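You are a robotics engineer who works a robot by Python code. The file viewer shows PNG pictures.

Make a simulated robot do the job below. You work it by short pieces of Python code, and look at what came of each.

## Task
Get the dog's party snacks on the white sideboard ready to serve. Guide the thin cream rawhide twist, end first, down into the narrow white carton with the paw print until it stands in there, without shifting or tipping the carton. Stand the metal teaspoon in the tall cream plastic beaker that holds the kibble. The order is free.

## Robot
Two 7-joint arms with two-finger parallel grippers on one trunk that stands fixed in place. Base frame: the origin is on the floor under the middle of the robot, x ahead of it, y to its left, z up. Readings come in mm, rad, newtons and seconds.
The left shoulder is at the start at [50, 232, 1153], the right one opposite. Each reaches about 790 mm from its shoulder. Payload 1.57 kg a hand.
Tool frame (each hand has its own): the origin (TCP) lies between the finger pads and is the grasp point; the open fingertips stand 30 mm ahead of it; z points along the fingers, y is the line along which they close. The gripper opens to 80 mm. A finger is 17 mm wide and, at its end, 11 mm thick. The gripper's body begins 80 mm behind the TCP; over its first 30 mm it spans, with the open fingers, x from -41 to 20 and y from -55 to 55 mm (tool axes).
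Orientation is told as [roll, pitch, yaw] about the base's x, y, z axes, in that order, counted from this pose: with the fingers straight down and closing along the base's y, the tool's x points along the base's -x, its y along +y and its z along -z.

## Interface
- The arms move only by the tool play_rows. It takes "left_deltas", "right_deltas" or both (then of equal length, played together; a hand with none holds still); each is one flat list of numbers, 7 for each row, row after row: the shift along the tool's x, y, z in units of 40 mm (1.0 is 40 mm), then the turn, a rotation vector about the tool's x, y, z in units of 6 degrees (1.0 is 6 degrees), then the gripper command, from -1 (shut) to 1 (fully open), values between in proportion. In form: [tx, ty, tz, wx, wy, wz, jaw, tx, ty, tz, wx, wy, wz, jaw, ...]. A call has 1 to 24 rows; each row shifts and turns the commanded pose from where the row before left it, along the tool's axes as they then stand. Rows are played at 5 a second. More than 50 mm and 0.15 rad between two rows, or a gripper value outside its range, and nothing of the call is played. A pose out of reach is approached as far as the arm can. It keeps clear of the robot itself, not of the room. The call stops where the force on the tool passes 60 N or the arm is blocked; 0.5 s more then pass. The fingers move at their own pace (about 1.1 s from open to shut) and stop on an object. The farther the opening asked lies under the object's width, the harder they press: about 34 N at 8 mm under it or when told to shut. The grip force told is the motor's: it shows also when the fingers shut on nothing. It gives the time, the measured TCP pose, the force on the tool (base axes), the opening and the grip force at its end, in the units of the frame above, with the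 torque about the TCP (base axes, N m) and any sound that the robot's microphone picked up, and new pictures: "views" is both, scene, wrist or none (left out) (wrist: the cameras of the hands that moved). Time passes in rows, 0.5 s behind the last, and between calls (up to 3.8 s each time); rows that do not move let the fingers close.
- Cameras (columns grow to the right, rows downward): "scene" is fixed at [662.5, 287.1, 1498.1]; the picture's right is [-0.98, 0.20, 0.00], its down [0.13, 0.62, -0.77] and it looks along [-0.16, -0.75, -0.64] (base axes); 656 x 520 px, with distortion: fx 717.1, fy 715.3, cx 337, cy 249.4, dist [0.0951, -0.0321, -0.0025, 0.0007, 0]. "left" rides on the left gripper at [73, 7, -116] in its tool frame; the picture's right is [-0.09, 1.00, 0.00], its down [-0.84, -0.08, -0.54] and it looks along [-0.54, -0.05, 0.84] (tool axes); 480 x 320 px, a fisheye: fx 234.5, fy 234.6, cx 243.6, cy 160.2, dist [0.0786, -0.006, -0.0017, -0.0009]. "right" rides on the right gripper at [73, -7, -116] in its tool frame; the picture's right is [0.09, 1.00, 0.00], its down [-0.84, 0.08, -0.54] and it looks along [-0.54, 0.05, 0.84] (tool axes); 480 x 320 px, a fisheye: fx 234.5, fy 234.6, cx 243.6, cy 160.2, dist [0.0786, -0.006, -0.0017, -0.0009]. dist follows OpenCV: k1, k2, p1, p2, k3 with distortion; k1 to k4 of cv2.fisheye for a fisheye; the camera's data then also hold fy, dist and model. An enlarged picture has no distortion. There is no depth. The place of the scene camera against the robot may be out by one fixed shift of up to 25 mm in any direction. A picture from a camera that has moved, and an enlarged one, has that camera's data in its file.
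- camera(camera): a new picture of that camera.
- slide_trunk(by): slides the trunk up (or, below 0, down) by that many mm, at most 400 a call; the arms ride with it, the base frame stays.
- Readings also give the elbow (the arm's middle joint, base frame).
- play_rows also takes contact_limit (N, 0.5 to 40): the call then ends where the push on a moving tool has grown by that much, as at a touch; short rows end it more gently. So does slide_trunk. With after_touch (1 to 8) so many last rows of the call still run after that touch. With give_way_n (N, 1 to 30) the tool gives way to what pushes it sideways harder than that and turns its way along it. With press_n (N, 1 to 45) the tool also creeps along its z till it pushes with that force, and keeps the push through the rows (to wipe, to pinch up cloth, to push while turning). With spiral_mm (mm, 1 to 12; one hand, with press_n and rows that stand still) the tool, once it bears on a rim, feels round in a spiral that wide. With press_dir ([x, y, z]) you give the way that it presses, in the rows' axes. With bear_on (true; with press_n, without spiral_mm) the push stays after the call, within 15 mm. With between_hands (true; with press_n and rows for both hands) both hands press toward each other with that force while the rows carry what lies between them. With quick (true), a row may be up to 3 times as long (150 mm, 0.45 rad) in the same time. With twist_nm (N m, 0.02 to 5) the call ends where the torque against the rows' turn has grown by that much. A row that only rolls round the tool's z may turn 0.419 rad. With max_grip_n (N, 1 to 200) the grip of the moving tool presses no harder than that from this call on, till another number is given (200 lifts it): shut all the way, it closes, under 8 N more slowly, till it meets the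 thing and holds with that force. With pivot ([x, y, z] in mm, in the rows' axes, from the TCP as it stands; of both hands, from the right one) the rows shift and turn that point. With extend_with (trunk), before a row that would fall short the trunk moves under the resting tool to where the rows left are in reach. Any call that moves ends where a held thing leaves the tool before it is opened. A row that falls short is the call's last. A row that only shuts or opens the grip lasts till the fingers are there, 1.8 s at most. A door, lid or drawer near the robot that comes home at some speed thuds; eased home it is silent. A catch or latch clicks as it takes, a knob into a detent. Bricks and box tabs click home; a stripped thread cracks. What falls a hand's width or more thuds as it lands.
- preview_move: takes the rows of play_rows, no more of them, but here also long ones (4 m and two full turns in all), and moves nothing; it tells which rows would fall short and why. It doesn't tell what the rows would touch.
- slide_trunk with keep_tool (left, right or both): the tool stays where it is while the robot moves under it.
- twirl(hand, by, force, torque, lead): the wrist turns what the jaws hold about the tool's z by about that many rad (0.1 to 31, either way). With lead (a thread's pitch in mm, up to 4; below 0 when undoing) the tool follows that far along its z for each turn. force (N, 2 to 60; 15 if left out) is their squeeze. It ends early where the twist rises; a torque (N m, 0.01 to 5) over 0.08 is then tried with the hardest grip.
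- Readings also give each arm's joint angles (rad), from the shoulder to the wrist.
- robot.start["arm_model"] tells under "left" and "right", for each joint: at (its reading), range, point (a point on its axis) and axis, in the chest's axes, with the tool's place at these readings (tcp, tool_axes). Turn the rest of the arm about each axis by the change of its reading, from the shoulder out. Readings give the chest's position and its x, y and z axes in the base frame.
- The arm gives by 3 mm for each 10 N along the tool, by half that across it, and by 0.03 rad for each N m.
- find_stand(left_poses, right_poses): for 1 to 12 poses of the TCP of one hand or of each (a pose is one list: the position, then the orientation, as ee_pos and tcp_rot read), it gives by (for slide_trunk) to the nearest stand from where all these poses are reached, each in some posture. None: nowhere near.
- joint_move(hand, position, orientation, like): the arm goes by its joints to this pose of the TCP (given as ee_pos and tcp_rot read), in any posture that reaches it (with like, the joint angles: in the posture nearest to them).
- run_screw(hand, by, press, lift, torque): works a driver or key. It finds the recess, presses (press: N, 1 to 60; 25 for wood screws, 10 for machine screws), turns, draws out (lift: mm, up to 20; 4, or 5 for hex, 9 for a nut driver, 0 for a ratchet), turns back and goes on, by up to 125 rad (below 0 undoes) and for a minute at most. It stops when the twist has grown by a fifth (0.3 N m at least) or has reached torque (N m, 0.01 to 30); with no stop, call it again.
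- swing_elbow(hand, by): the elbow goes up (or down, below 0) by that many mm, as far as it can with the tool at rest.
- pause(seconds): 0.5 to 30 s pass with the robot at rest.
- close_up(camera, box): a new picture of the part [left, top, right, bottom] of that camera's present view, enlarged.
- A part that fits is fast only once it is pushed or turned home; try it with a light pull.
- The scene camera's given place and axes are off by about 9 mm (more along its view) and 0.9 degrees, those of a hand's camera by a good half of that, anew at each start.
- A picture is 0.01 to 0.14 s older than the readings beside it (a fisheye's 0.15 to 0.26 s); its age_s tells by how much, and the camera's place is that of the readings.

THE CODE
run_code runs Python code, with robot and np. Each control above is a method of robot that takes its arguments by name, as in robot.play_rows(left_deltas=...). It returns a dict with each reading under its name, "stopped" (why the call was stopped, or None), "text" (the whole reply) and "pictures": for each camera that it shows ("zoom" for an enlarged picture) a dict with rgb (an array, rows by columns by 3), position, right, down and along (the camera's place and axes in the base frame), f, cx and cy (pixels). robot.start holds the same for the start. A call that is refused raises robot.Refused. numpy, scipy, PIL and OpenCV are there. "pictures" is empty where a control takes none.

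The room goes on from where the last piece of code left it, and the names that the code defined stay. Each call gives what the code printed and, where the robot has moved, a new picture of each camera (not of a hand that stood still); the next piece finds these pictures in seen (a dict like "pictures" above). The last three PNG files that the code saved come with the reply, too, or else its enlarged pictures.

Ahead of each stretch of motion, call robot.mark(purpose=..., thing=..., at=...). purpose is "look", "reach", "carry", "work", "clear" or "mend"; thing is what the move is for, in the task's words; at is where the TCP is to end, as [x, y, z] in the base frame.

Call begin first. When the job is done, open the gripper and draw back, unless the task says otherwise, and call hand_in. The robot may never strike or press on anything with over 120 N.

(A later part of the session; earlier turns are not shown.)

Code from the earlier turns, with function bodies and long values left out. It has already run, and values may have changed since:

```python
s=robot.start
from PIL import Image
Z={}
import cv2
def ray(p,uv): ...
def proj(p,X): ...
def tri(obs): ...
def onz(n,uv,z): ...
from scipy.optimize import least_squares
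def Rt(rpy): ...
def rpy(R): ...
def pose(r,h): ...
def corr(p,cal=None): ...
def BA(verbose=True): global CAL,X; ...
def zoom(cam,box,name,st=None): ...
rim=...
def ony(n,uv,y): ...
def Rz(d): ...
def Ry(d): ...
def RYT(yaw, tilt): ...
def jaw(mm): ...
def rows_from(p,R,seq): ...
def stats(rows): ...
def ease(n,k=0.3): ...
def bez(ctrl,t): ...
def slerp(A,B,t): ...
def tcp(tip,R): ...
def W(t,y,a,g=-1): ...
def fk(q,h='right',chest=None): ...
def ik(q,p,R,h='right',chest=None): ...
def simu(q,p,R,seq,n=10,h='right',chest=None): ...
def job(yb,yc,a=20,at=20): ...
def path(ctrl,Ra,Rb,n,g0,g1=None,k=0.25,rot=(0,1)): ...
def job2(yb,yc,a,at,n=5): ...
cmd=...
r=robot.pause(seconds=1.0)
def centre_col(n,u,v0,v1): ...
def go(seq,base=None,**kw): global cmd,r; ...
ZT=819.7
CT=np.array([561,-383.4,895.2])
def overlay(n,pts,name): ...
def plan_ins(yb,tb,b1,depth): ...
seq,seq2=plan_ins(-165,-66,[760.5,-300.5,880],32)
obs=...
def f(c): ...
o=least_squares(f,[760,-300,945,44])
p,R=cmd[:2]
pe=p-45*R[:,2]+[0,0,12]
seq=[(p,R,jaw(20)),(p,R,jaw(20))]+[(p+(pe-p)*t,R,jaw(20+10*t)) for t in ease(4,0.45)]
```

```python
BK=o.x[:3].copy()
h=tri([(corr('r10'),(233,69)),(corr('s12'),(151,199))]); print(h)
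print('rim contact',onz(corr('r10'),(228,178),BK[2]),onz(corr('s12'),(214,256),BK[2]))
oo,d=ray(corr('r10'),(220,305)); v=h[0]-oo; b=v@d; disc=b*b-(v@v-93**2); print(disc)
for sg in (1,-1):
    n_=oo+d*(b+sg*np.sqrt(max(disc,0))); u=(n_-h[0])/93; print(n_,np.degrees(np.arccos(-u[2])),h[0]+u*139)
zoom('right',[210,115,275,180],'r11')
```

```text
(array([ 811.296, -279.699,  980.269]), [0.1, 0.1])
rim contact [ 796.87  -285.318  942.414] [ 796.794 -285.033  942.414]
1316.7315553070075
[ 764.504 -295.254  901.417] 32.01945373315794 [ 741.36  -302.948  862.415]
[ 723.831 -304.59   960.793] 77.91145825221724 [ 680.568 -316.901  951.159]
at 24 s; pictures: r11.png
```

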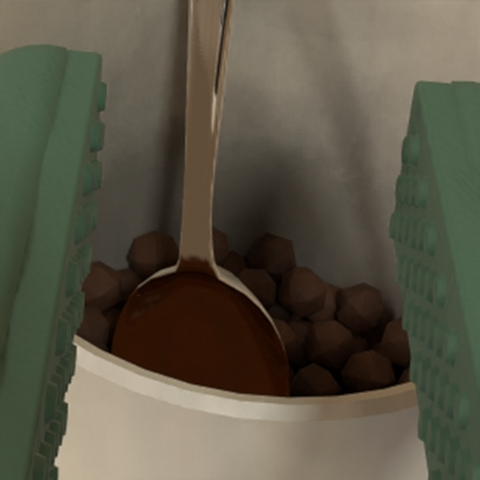

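```python
twA=onz(corr('stw'),(197,116),824.2); twB=onz(corr('stw'),(436,406),823.6); print(twA,twB,X['twA'],X['twB'])
print(onz(corr('r6'),(80,286),824.2),onz(corr('r6'),(319,229),823.6))
dtw=twA-twB; dtw[2]=0; L=np.linalg.norm(dtw); dtw/=L; ytw=np.degrees(np.arctan2(dtw[1],dtw[0])); print(L,ytw)
at=20; Rw=RYT(ytw,at); tw_tip=twB+14.5*dtw; tw_tip[2]=ZT+0.9+8*np.sin(np.radians(at)); print(tw_tip)
t0=cmd[0]+30*cmd[1][:,2]; pre=tw_tip+[0,0,16]
seq=path([t0,t0+[-130,-25,20],pre+[15,0,110],pre],cmd[1],Rw,19,jaw(30),k=0.25)
print(stats(rows_from(cmd[0],cmd[1],seq)))
for q,Q,g in seq: print((q+30*Q[:,2]).round(),(q-210*Q[:,2]).round(),(q+Q@[73,-7,-116]).round(),(q+Q@[-41,0,-80]).round())
print(robot.preview_move(right_deltas=rows_from(cmd[0],cmd[1],seq))['text'])
for yc in (-120,-135,-150):
    Rc=RYT(yc,at-90)
    sq=seq[::2]+[W(tw_tip,ytw,at),W(tw_tip+[0,0,35],ytw,at)]+path([tw_tip+[0,0,35],tw_tip+[0,0,150],[480,-370,1010],[561,-383,1002]],Rw,Rc,7,-1)+[W([561,-383,950],yc,at-90),W([561,-383,905],yc,at-90),W([520,-420,950],yc,at-90)]
    print(yc,robot.preview_move(right_deltas=rows_from(cmd[0],cmd[1],sq))['text'])
```

```text
[ 444.513 -432.193  824.2  ] [ 419.044 -334.894  823.6  ] [ 444.674 -432.203  825.356] [ 418.844 -334.852  822.943]
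[ 444.789 -435.069  824.2  ] [ 418.665 -334.932  823.6  ]
100.57730043214075 -75.33137150542096
[ 422.716 -348.921  823.336]
(19, np.float64(24.9), np.float64(0.132))
[ 726. -304.  973.] [ 516. -362. 1073.] [ 626. -323. 1100.] [ 614. -335.  982.]
[ 714. -306.  975.] [ 509. -367. 1083.] [ 618. -324. 1105.] [ 603. -342.  988.]
[ 696. -310.  976.] [ 498. -375. 1096.] [ 605. -324. 1111.] [ 587. -350.  996.]
[ 672. -314.  977.] [ 486. -383. 1112.] [ 589. -323. 1118.] [ 568. -360. 1006.]
[ 646. -318.  977.] [ 473. -388. 1127.] [ 571. -321. 1122.] [ 547. -370. 1015.]
[ 620. -322.  975.] [ 460. -391. 1140.] [ 552. -317. 1123.] [ 528. -377. 1023.]
[ 594. -326.  971.] [ 449. -392. 1151.] [ 534. -313. 1122.] [ 509. -384. 1029.]
[ 569. -330.  966.] [ 439. -389. 1158.] [ 515. -307. 1118.] [ 492. -388. 1033.]
[ 545. -334.  959.] [ 430. -385. 1163.] [ 497. -301. 1111.] [ 477. -391. 1035.]
[ 522. -337.  950.] [ 422. -377. 1164.] [ 480. -294. 1102.] [ 463. -392. 1035.]
[ 501. -340.  940.] [ 415. -368. 1162.] [ 463. -286. 1089.] [ 451. -391. 1033.]
[ 482. -342.  928.] [ 410. -356. 1157.] [ 446. -278. 1074.] [ 440. -388. 1028.]
[ 465. -345.  915.] [ 405. -343. 1147.] [ 431. -270. 1057.] [ 432. -384. 1021.]
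[ 450. -346.  900.] [ 402. -327. 1134.] [ 418. -262. 1036.] [ 426. -379. 1010.]
[ 438. -348.  884.] [ 400. -311. 1118.] [ 406. -254. 1013.] [ 422. -371.  997.]
[ 430. -348.  867.] [ 400. -295. 1099.] [ 396. -246.  990.] [ 421. -363.  983.]
[ 425. -349.  853.] [ 401. -281. 1082.] [ 390. -241.  970.] [ 421. -356.  970.]
[ 423. -349.  843.] [ 402. -273. 1069.] [ 387. -237.  956.] [ 422. -352.  960.]
[ 423. -349.  839.] [ 402. -270. 1065.] [ 386. -236.  952.] [ 423. -350.  957.]
every row is in reach
-120 every row is in reach
-135 every row is in reach
-150 every row is in reach
at 24 s; pictures: scene
```

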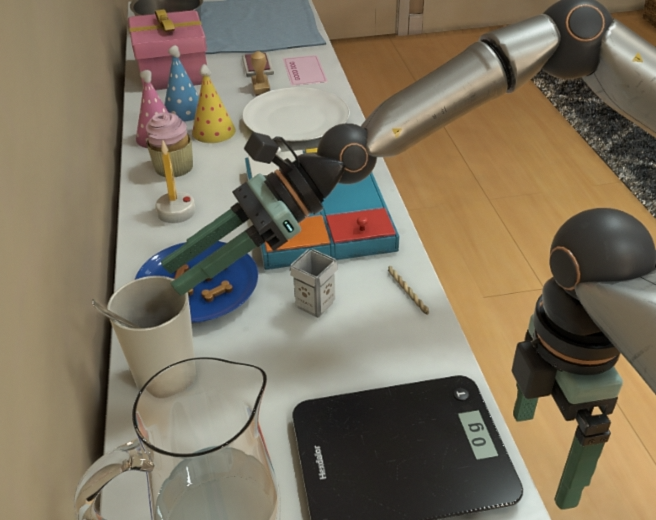

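```python
robot.mark(purpose='reach',thing='thin cream rawhide twist',at=[float(v) for v in tcp(tw_tip,Rw)])
go(seq,base=cmd); st10=r
zoom('right',[180,85,310,215],'r12'); zoom('scene',[350,240,480,345],'s14'); zoom('scene',[80,230,230,410],'s15')
```

```text
(19, np.float64(24.9), np.float64(0.132))
time: 28.1
right_ee_pos: [422.1, -337.9, 869.2]
right_tcp_rot: [-0.004, -0.353, -1.312]
right_force: [0.1, 0.7, -0.3]
right_moment: [-0.03, 0.0, -0.02]
right_grip_width: 28.7
right_gripper_force: 0.1
right_joint angles: [-0.705, 2.363, 0.553, 1.957, -1.424, 1.292, -0.953]
right_elbow: [203.1, -431.4, 1184.6]
right joints allow a turn about the tool's z of: [4.014, -1.92]
trunk travel left (down, up): [-200.0, 242.0]
chest position: [0.2, 0.2, 1032.6]
stopped None cmd [ 420.118 -338.995  867.527] [-0.    -0.349 -1.315] tip [ 424.638 -347.957  841.05 ]
at 28 s; pictures: scene, right, r12.png, s14.png, s15.png
```

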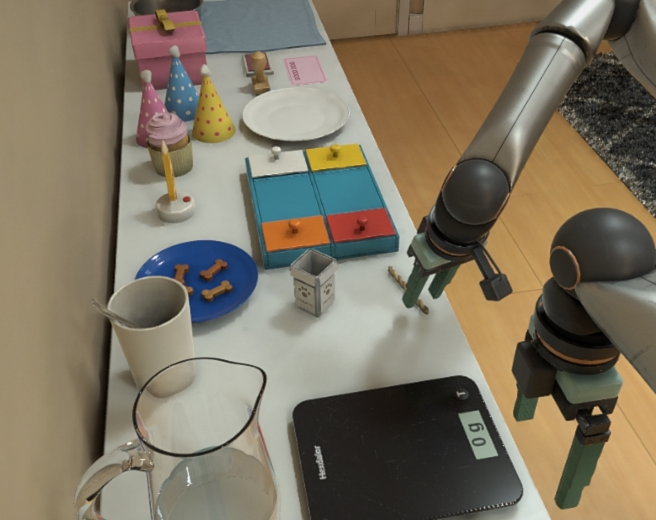

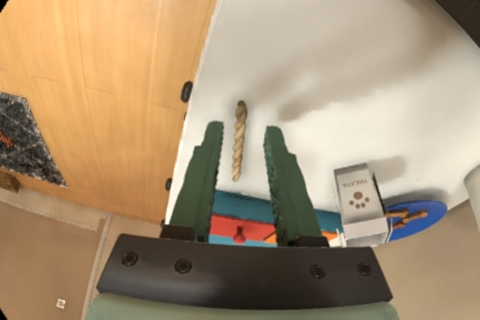

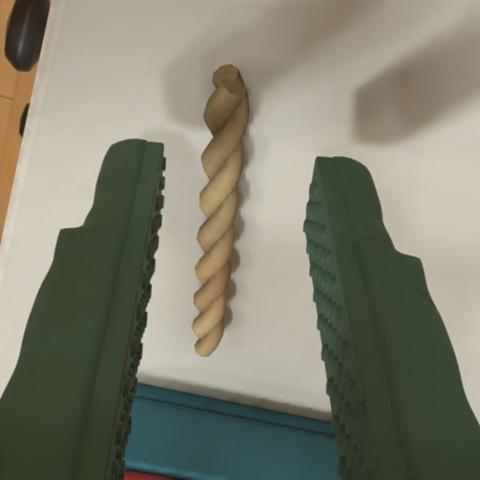

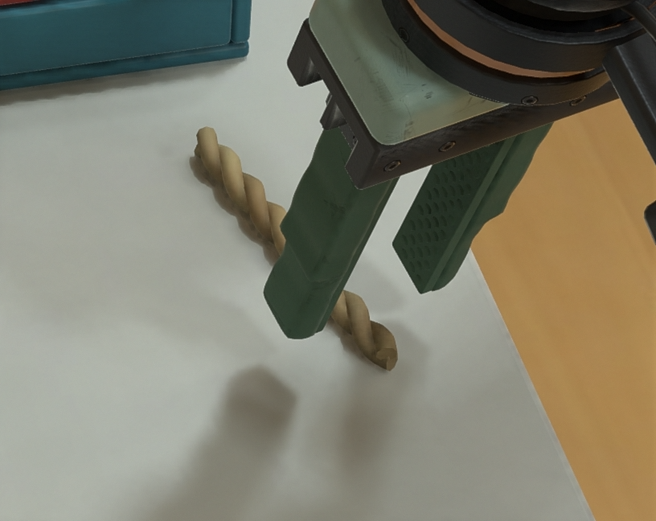

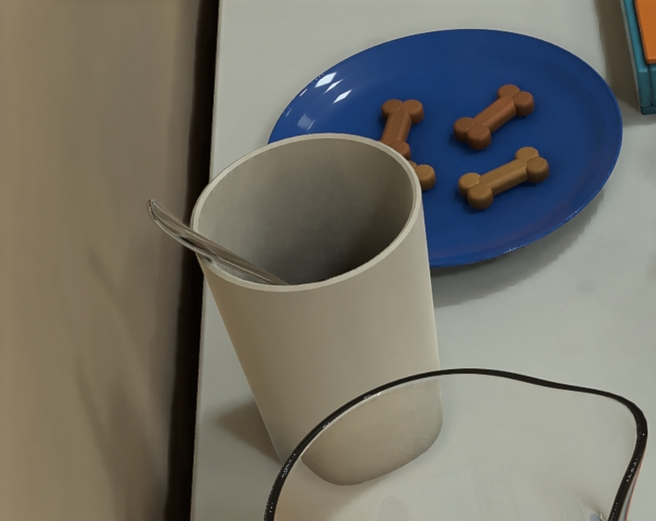

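```python
p,R=pose(r,'right'); tc=p+30*R[:,2]
for uv in [(228,82),(203,350)]:
    w=onz(corr('r12'),uv,824); print(w,Rz(-ytw)@(w-tc))
print('finger mid',R.T@((onz(corr('r12'),(163,142),838.3)+onz(corr('r12'),(316,156),838.3))/2-p))
tgt=tcp([422.6,-348.6,823.7],R)
go([(p+(tgt-p)*t,R,jaw(28.7)) for t in (0.28,0.56,0.8,0.94,1)],contact_limit=4); st11=r
zoom('right',[180,85,310,215],'r13'); zoom('scene',[350,240,480,345],'s16')
```

```text
[ 419.768 -338.845  824.   ] [-10.048  -2.404 -17.05 ]
[ 447.102 -439.74   824.   ] [ 94.48   -1.511 -17.05 ]
finger mid [ 6.025  0.948 30.707]
(5, np.float64(4.9), np.float64(0.0))
time: 29.5
right_ee_pos: [419.8, -339.3, 851.8]
right_tcp_rot: [-0.001, -0.352, -1.313]
right_force: [0.9, 0.1, 0.6]
right_moment: [0.0, 0.02, 0.0]
right_grip_width: 28.7
right_gripper_force: 0.1
right_joint angles: [-0.737, 2.363, 0.534, 1.97, -1.459, 1.253, -0.923]
right_elbow: [206.8, -432.4, 1180.7]
right joints allow a turn about the tool's z of: [3.84, -2.094]
trunk travel left (down, up): [-200.0, 242.0]
chest position: [0.3, 0.2, 1032.6]
stopped None cmd [ 420.062 -338.543  851.85 ] [-0.004 -0.353 -1.312] tip [ 422.408 -349.309  823.639]
at 29 s; pictures: scene, right, r13.png, s16.png
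```

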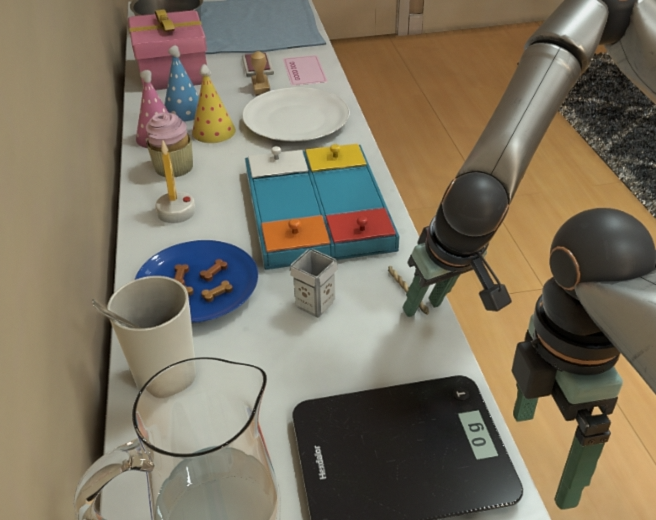

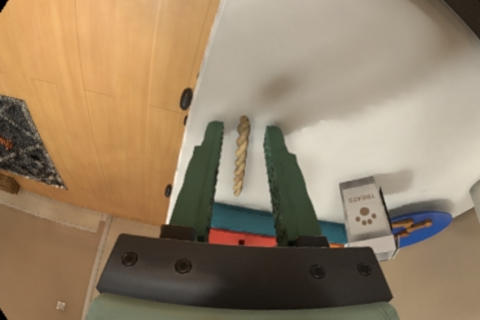

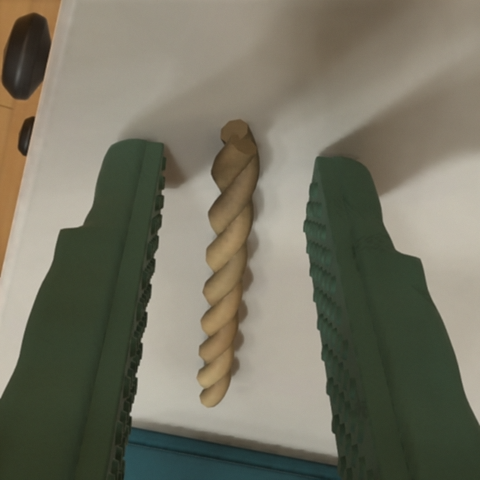

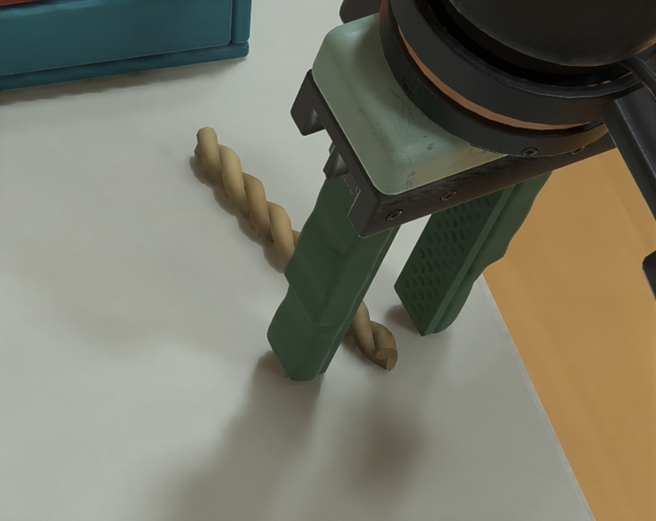

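```python
p,R=cmd[:2]
go([(p,R,jaw(16)),(p,R,-1),(p,R,-1)],base=cmd,max_grip_n=20)
if 5<r['right_grip_width']<11 and r['right_gripper_force']>10:
    robot.mark(purpose='carry',thing='thin cream rawhide twist into the narrow white carton with the paw print',at=[float(v) for v in tcp([561,-383.4,909],RYT(-130,-70))])
    go([(p+[0,0,35*t],R,-1) for t in ease(4,0.45)],base=cmd)
st12=r
zoom('right',[180,85,310,215],'r14'); zoom('scene',[350,215,480,320],'s17'); zoom('left',[0,90,90,190],'l10')
```

```text
(3, np.float64(0.0), np.float64(0.0))
time: 30.8
right_ee_pos: [419.7, -339.1, 851.8]
right_tcp_rot: [-0.001, -0.352, -1.313]
right_force: [0.3, -0.9, -0.2]
right_mean force: [0.26, 0.0, 0.25]
right_moment: [0.03, 0.01, 0.03]
right_grip_width: 7.7
right_gripper_force: 18.1
right_joint angles: [-0.737, 2.363, 0.534, 1.97, -1.459, 1.253, -0.923]
right_elbow: [206.8, -432.4, 1180.7]
right joints allow a turn about the tool's z of: [3.84, -2.094]
trunk travel left (down, up): [-200.0, 242.0]
chest position: [0.3, 0.2, 1032.6]
stopped None cmd [ 420.062 -338.543  851.85 ] [-0.004 -0.353 -1.312] tip [ 422.308 -349.109  823.639]
(4, np.float64(12.2), np.float64(0.0))
time: 32.0
right_ee_pos: [419.3, -339.7, 886.6]
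right_tcp_rot: [-0.001, -0.352, -1.313]
right_force: [0.2, 0.3, 0.9]
right_moment: [-0.02, 0.03, -0.03]
right_grip_width: 7.7
right_gripper_force: 17.7
right_joint angles: [-0.653, 2.356, 0.553, 1.957, -1.391, 1.323, -0.983]
right_elbow: [196.2, -432.9, 1193.0]
right joints allow a turn about the tool's z of: [4.014, -1.92]
trunk travel left (down, up): [-200.0, 242.0]
chest position: [0.3, 0.2, 1032.6]
stopped None cmd [ 420.062 -338.543  886.85 ] [-0.004 -0.353 -1.312] tip [ 421.908 -349.709  858.439]
at 32 s; pictures: scene, right, r14.png, s17.png, l10.png
```

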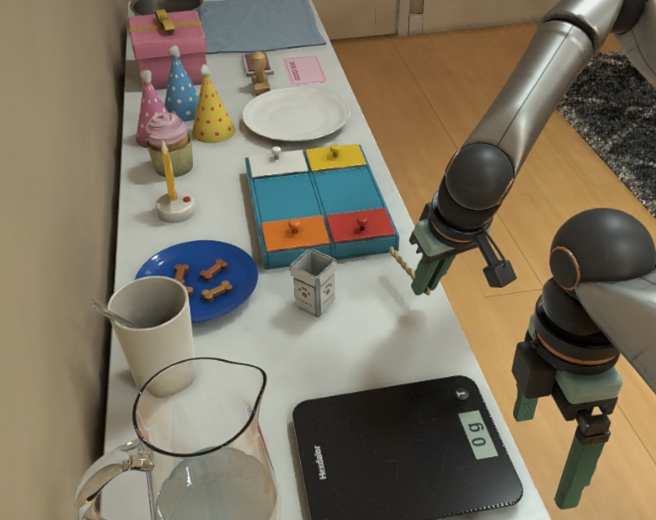

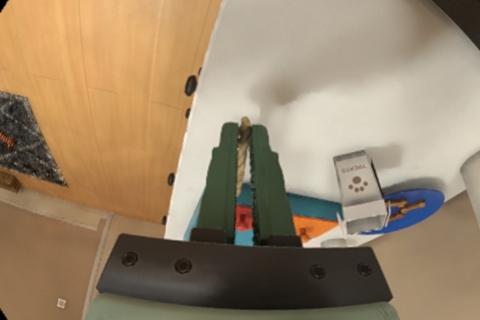

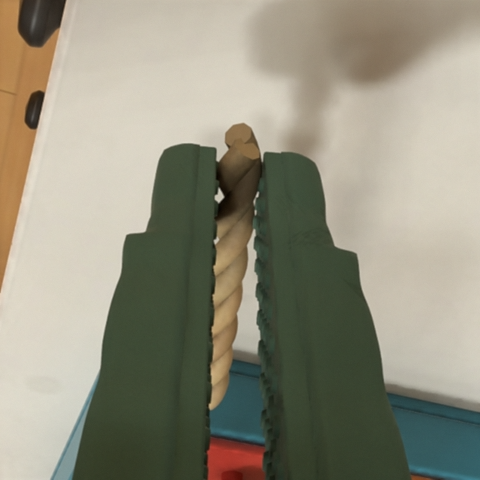

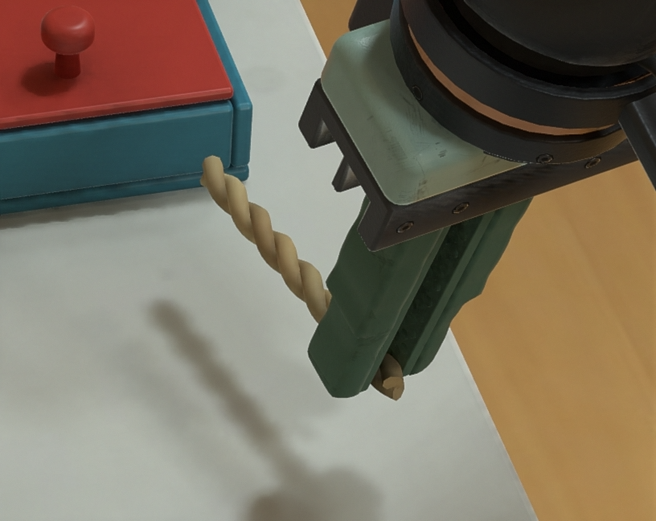

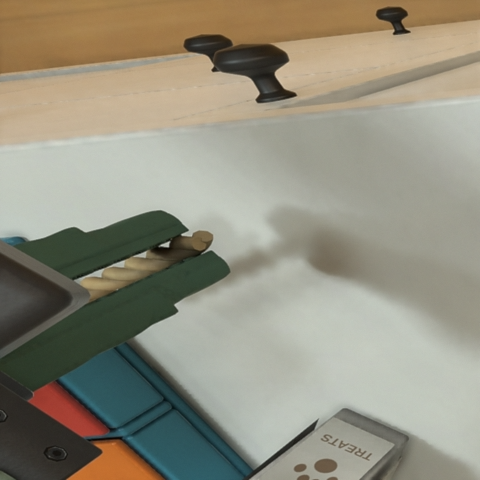

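```python
p,R=pose(st11,'right'); tA=R.T@(twA-p); tB=R.T@(twB-p); tA[1]=0; tB[1]=0; print(tA,tB)
p,R=pose(st12,'right'); print(proj(corr('s17'),[p+R@tA,p+R@tB]),proj(corr('r14'),[p+R@tA,p+R@tB]))
Rc=RYT(-130,-70); print(Rc@(tA-tB))
pe=CT+[0,0,18]-Rc@tA; te=pe+30*Rc[:,2]; t0=cmd[0]+30*cmd[1][:,2]
seq=path([t0,t0+[5,0,95],te+[-75,8,0],te],cmd[1],Rc,16,-1,k=0.25)
print(stats(rows_from(cmd[0],cmd[1],seq)))
for q,Q,g in seq: print((q+Q@tA).round(),(q-210*Q[:,2]).round(),(q+Q@[-41,0,-80]).round())
print(robot.preview_move(right_deltas=rows_from(cmd[0],cmd[1],seq+[(pe-[0,0,d],Rc,-1) for d in (30,60,95)]+[(pe-[0,0,60]-50*Rc[:,2],Rc,-1)]))['text'])
```

```text
[-80.714   0.     59.049] [13.903  0.    24.935]
[[210.075 168.119]
 [397.337 387.114]] [[202.355 391.54 ]
 [232.684 128.627]]
[  -0.196   -0.233 -100.579]
(16, np.float64(19.2), np.float64(0.136))
[ 444. -432.  862.] [ 402. -273. 1090.] [ 423. -352.  980.]
[ 442. -432.  868.] [ 402. -288. 1106.] [ 422. -360.  991.]
[ 441. -433.  876.] [ 402. -311. 1127.] [ 421. -372. 1006.]
[ 442. -433.  885.] [ 402. -340. 1147.] [ 421. -387. 1020.]
[ 445. -432.  892.] [ 401. -369. 1162.] [ 422. -401. 1031.]
[ 449. -431.  897.] [ 401. -397. 1172.] [ 424. -416. 1039.]
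[ 456. -428.  902.] [ 401. -425. 1177.] [ 427. -429. 1044.]
[ 464. -425.  905.] [ 401. -452. 1178.] [ 431. -441. 1045.]
[ 474. -421.  908.] [ 402. -476. 1174.] [ 437. -451. 1044.]
[ 486. -416.  910.] [ 403. -499. 1165.] [ 443. -460. 1041.]
[ 500. -410.  911.] [ 404. -518. 1153.] [ 450. -467. 1035.]
[ 515. -403.  912.] [ 407. -533. 1136.] [ 459. -472. 1027.]
[ 532. -396.  913.] [ 410. -545. 1117.] [ 468. -474. 1017.]
[ 547. -390.  913.] [ 413. -552. 1099.] [ 477. -474. 1007.]
[ 557. -385.  913.] [ 415. -555. 1086.] [ 483. -474. 1001.]
[ 561. -383.  913.] [ 416. -556. 1081.] [ 486. -473.  998.]
every row is in reach
at 32 s; pictures: scene
```

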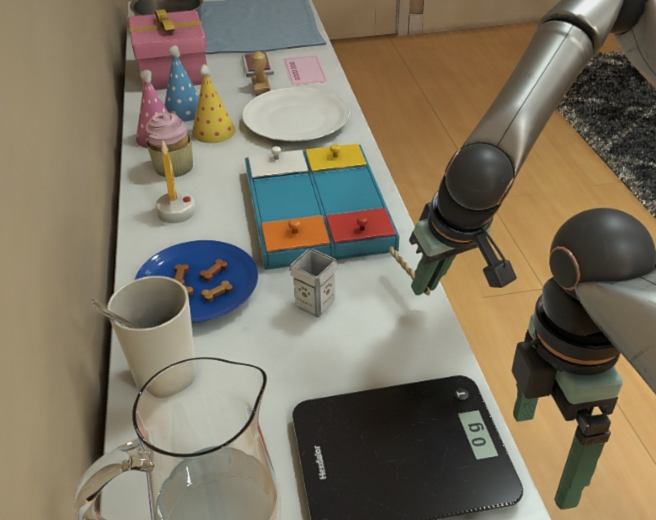

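```python
seq=path([t0,t0+[5,0,100],te+[-75,8,8],te],cmd[1],Rc,16,-1,k=0.25)
go(seq,base=cmd); st13=r
zoom('right',[180,105,310,245],'r15'); zoom('scene',[240,160,400,330],'s18'); zoom('left',[0,170,100,290],'l11')
```

```text
(16, np.float64(20.1), np.float64(0.136))
time: 35.7
right_ee_pos: [541.9, -405.6, 1009.1]
right_tcp_rot: [0.004, 1.225, -2.273]
right_force: [-0.4, 0.5, -1.1]
right_moment: [0.02, 0.02, -0.03]
right_grip_width: 7.7
right_gripper_force: 17.7
right_joint angles: [-0.864, 1.852, 0.798, 1.279, -0.202, 0.983, -1.367]
right_elbow: [129.9, -508.8, 1083.1]
right joints allow a turn about the tool's z of: [4.887, -1.745]
trunk travel left (down, up): [-200.0, 242.0]
chest position: [0.2, 0.1, 1032.6]
stopped None cmd [ 543.078 -404.759 1009.242] [ 0.     1.222 -2.269] tip [ 560.222 -384.131  998.932]
at 36 s; pictures: scene, right, r15.png, s18.png, l11.png
```

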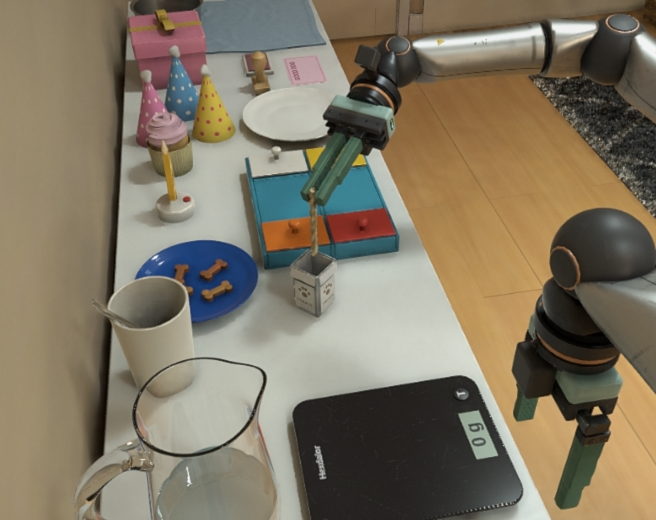

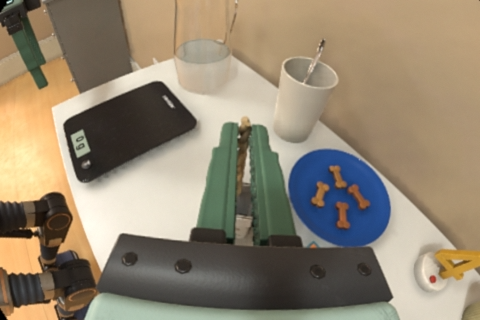

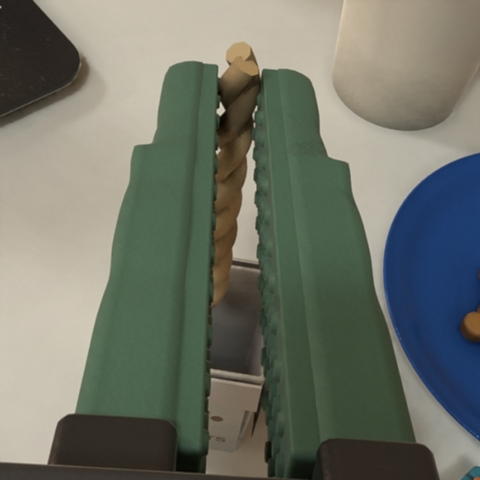

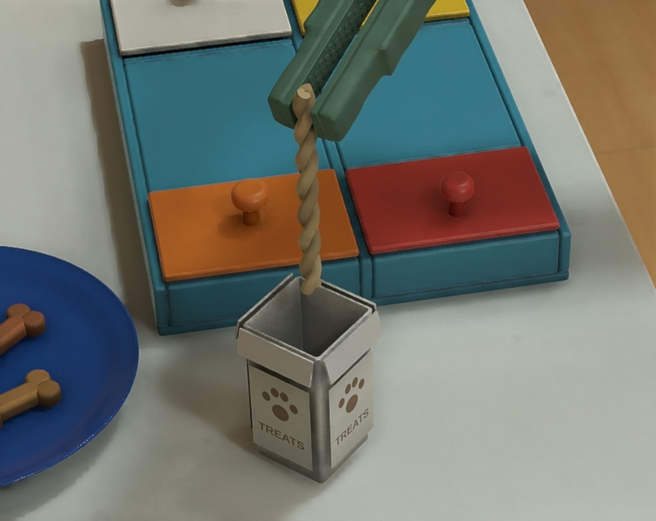

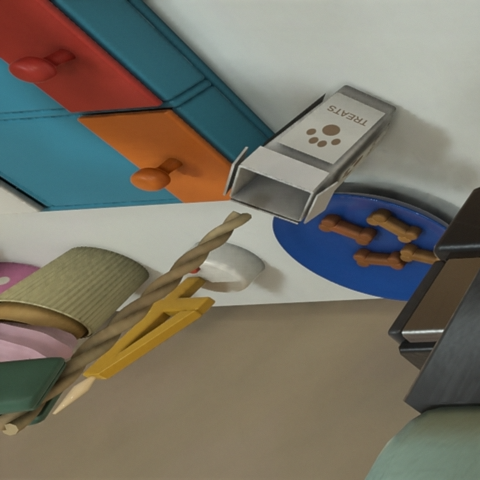

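```python
p,R=pose(st13,'right')
cs,cl,cr=corr('s18'),corr('l11'),corr('r15')
lo=tri([(cs,(311,288)),(cl,(243,214)),(cr,(215,300))]); lo2=tri([(cs,(311,288)),(cl,(243,214))]); hi=tri([(cs,(304,92)),(cl,(10,430))])
print(lo,lo2,hi,p+R@tA,p+R@tB)
cc=[tri([(cs,a),(cl,b)]) for a,b in [((370,308),(242,167)),((318,358),(312,194)),((244,324),(302,221)),((299,277),(231,198))]]
print(cc,np.mean([c[0] for c in cc],0))
overlay('r15',[X[k] for k in ('c_near','c_py','c_far','c_my')]+[CT,p+R@tA],'o1.png')
```

```text
(array([ 560.331, -386.574,  909.017]), [1.3, 0.7, 0.9]) (array([ 559.438, -384.104,  910.415]), [0.1, 0.1]) (array([ 559.19 , -382.52 , 1011.145]), [0.6, 0.6]) [ 560.292 -384.228  913.149] [ 560.172 -384.158 1013.728]
[(array([ 535.131, -381.462,  896.228]), [0.8, 0.8]), (array([ 562.111, -355.045,  896.765]), [0.3, 0.3]), (array([ 589.014, -382.419,  896.312]), [0.9, 0.9]), (array([ 560.995, -408.033,  896.94 ]), [0.3, 0.3])] [ 561.813 -381.74   896.561]
at 36 s; pictures: o1.png
```

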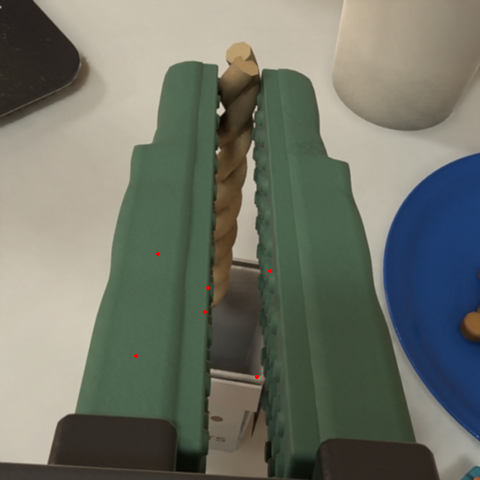

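```python
p,R=cmd[:2]
dz=list(np.arange(1,18)*4.95)+[86.8,88.4,89.6,90.6,91.6,92.6]
seq=[(p+np.array([1.4,1.6,0])*min(1,(i+1)/3)-[0,0,d],R,-1) for i,d in enumerate(dz)]
go(seq,base=cmd,contact_limit=2.5); st14=r
p,R=pose(r,'right'); print(p+R@tA)
zoom('right',[180,95,310,235],'r16'); zoom('scene',[265,240,375,328],'s19'); zoom('left',[10,175,90,265],'l12')
```

```text
(23, np.float64(5.0), np.float64(0.0))
time: 40.0
right_ee_pos: [543.3, -404.9, 924.1]
right_tcp_rot: [0.004, 1.225, -2.271]
right_force: [0.3, 0.7, -0.3]
right_moment: [0.02, -0.01, -0.01]
right_grip_width: 7.7
right_gripper_force: 17.6
right_joint angles: [-0.967, 1.902, 0.588, 1.279, 0.113, 0.913, -1.721]
right_elbow: [145.0, -505.3, 1082.0]
right joints allow a turn about the tool's z of: [5.236, -1.396]
trunk travel left (down, up): [-200.0, 242.0]
chest position: [0.3, 0.3, 1032.6]
stopped in row 19 (right hand): the force on the tool changed by as much as was asked; the commanded pose now lies on the row's line, as far along as the tool got
stopped stopped in row 19 (right hand): the force on the tool changed by as much as was asked; the commanded pose now lies on the row's line, as far along as the tool got cmd [ 544.478 -403.159  916.642] [ 0.     1.222 -2.269] tip [ 561.579 -383.394  913.932]
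[ 561.649 -383.491  828.149]
at 40 s; pictures: scene, right, r16.png, s19.png, l12.png
```

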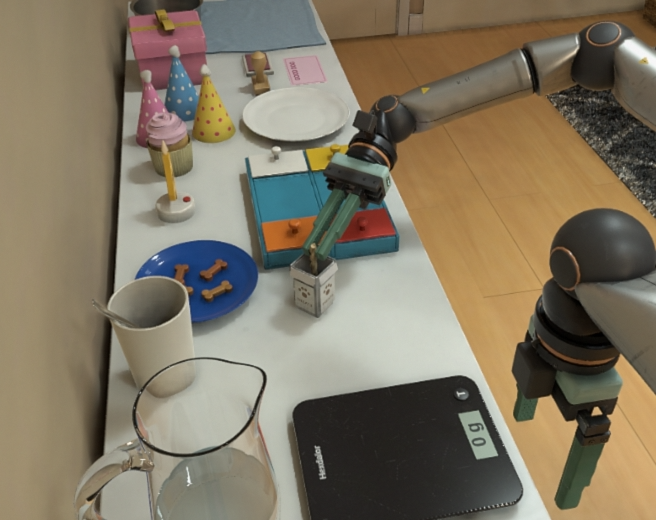

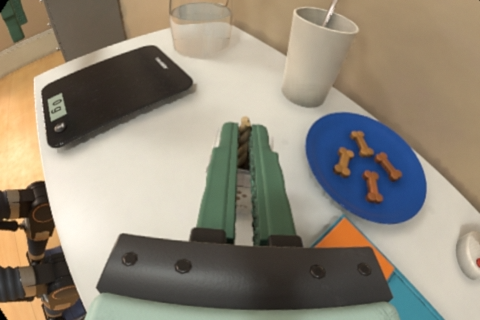

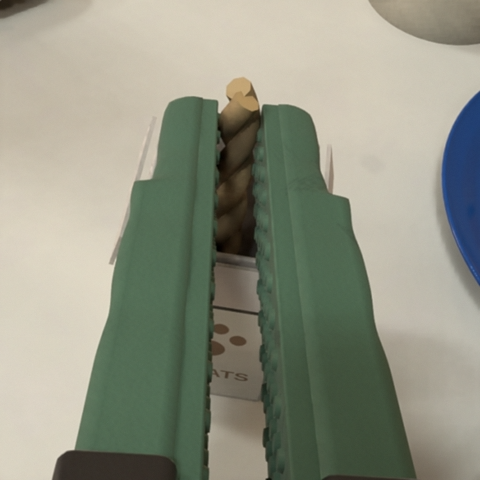

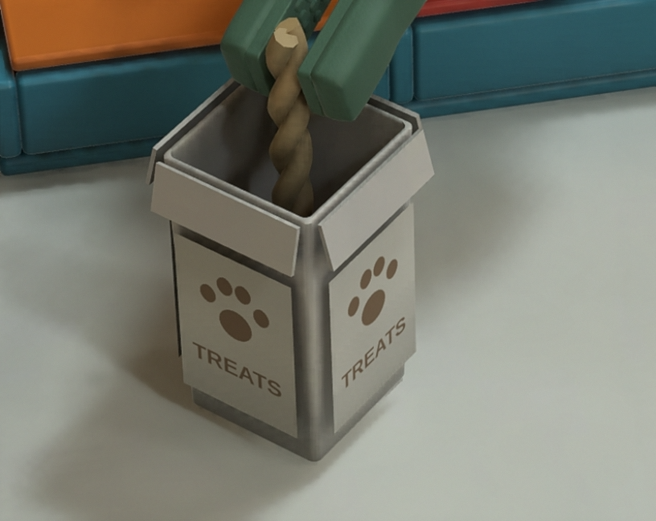

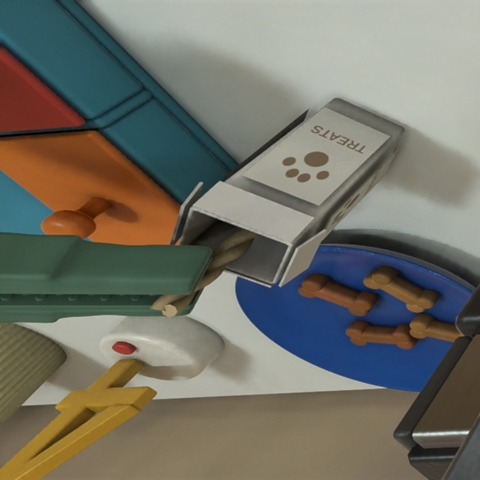

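```python
p,R=pose(r,'right'); pe=p-65*R[:,2]+[0,0,50]
robot.mark(purpose='clear',thing='thin cream rawhide twist',at=[float(v) for v in pe])
seq=[(p,R,jaw(20)),(p,R,jaw(28))]+[(bez([p,p-15*R[:,2]+[0,0,30],pe],t),R,jaw(32+24*t)) for t in ease(6,0.45)]
go(seq); st15=r
zoom('right',[170,110,320,250],'r17'); zoom('scene',[265,240,375,328],'s20'); zoom('scene',[80,230,230,410],'s21')
```

```text
(8, np.float64(24.3), np.float64(0.0))
time: 42.4
right_ee_pos: [504.0, -452.5, 995.4]
right_tcp_rot: [-0.003, 1.221, -2.271]
right_force: [0.4, -0.9, -0.1]
right_moment: [-0.02, -0.01, 0.01]
right_grip_width: 56.8
right_gripper_force: 0.0
right_joint angles: [-0.604, 1.785, 0.483, 1.232, -0.15, 1.115, -1.464]
right_elbow: [104.4, -517.8, 1080.1]
right joints allow a turn about the tool's z of: [5.061, -1.571]
trunk travel left (down, up): [-200.0, 242.0]
chest position: [0.3, 0.2, 1032.7]
stopped None cmd [ 503.697 -451.496  996.131] [ 0.004  1.225 -2.271] tip [ 522.092 -430.89   985.119]
at 42 s; pictures: scene, right, r17.png, s20.png, s21.png
```

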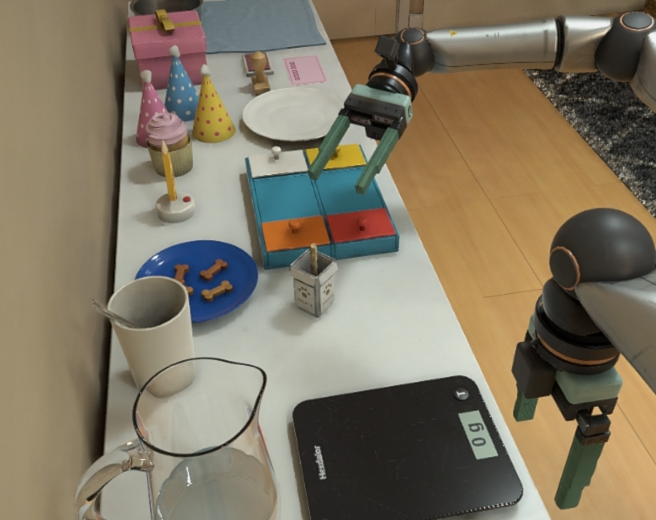

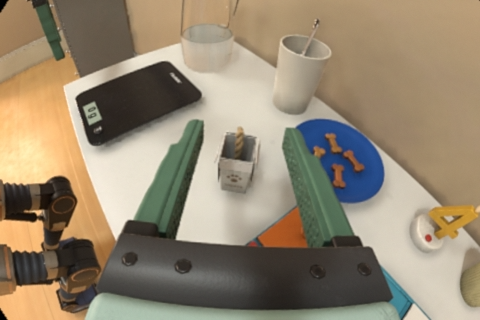

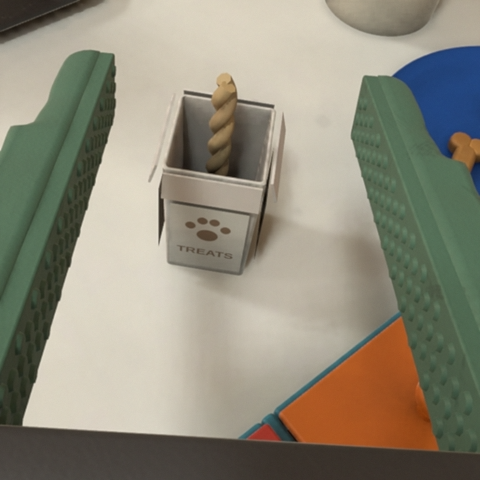

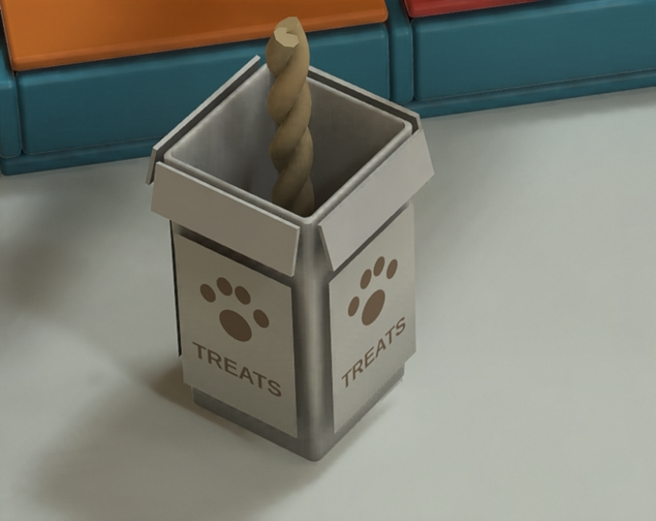

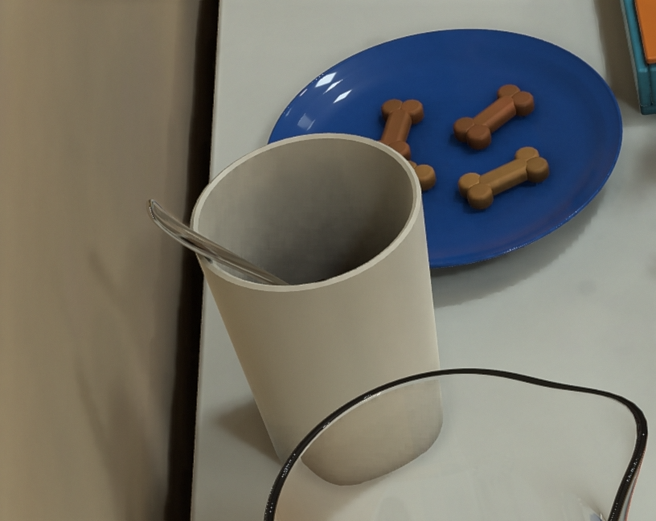

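```python
a=s['pictures']['scene']['rgb'].astype(float); b=seen['scene']['rgb'].astype(float)
Image.fromarray(np.clip(np.abs(a-b)*4,0,255).astype('uint8')).save('diff.png')
g=lambda n: cv2.cvtColor(Z[n]['rgb'],cv2.COLOR_RGB2GRAY)[230:470,160:430].astype(np.float32)
sh=cv2.phaseCorrelate(g('sc'),g('s20'))[0]; print('carton shift mm',np.hypot(*sh)*950/Z['sc']['f'])
print('twist top',tri([(corr('s20'),(287,38)),(corr('r17'),(225,80))]))
```

```text
carton shift mm 0.33323104717955226
twist top (array([ 561.976, -381.842,  926.024]), [0.9, 0.9])
at 42 s; pictures: diff.png
```

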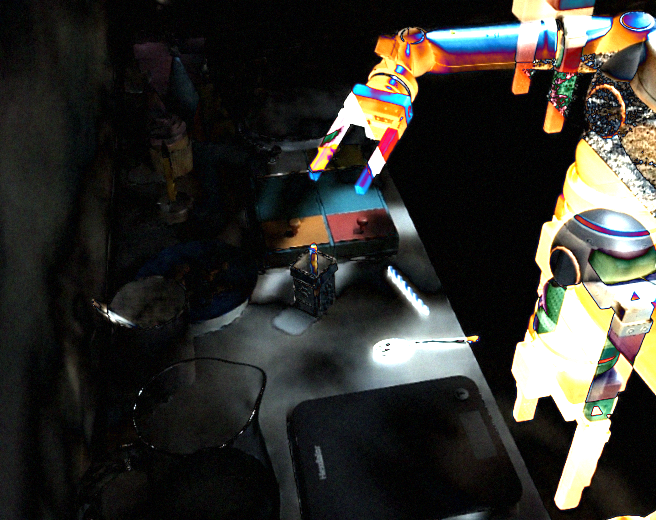

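Request:
hand_in()

```text
Handed in.
```

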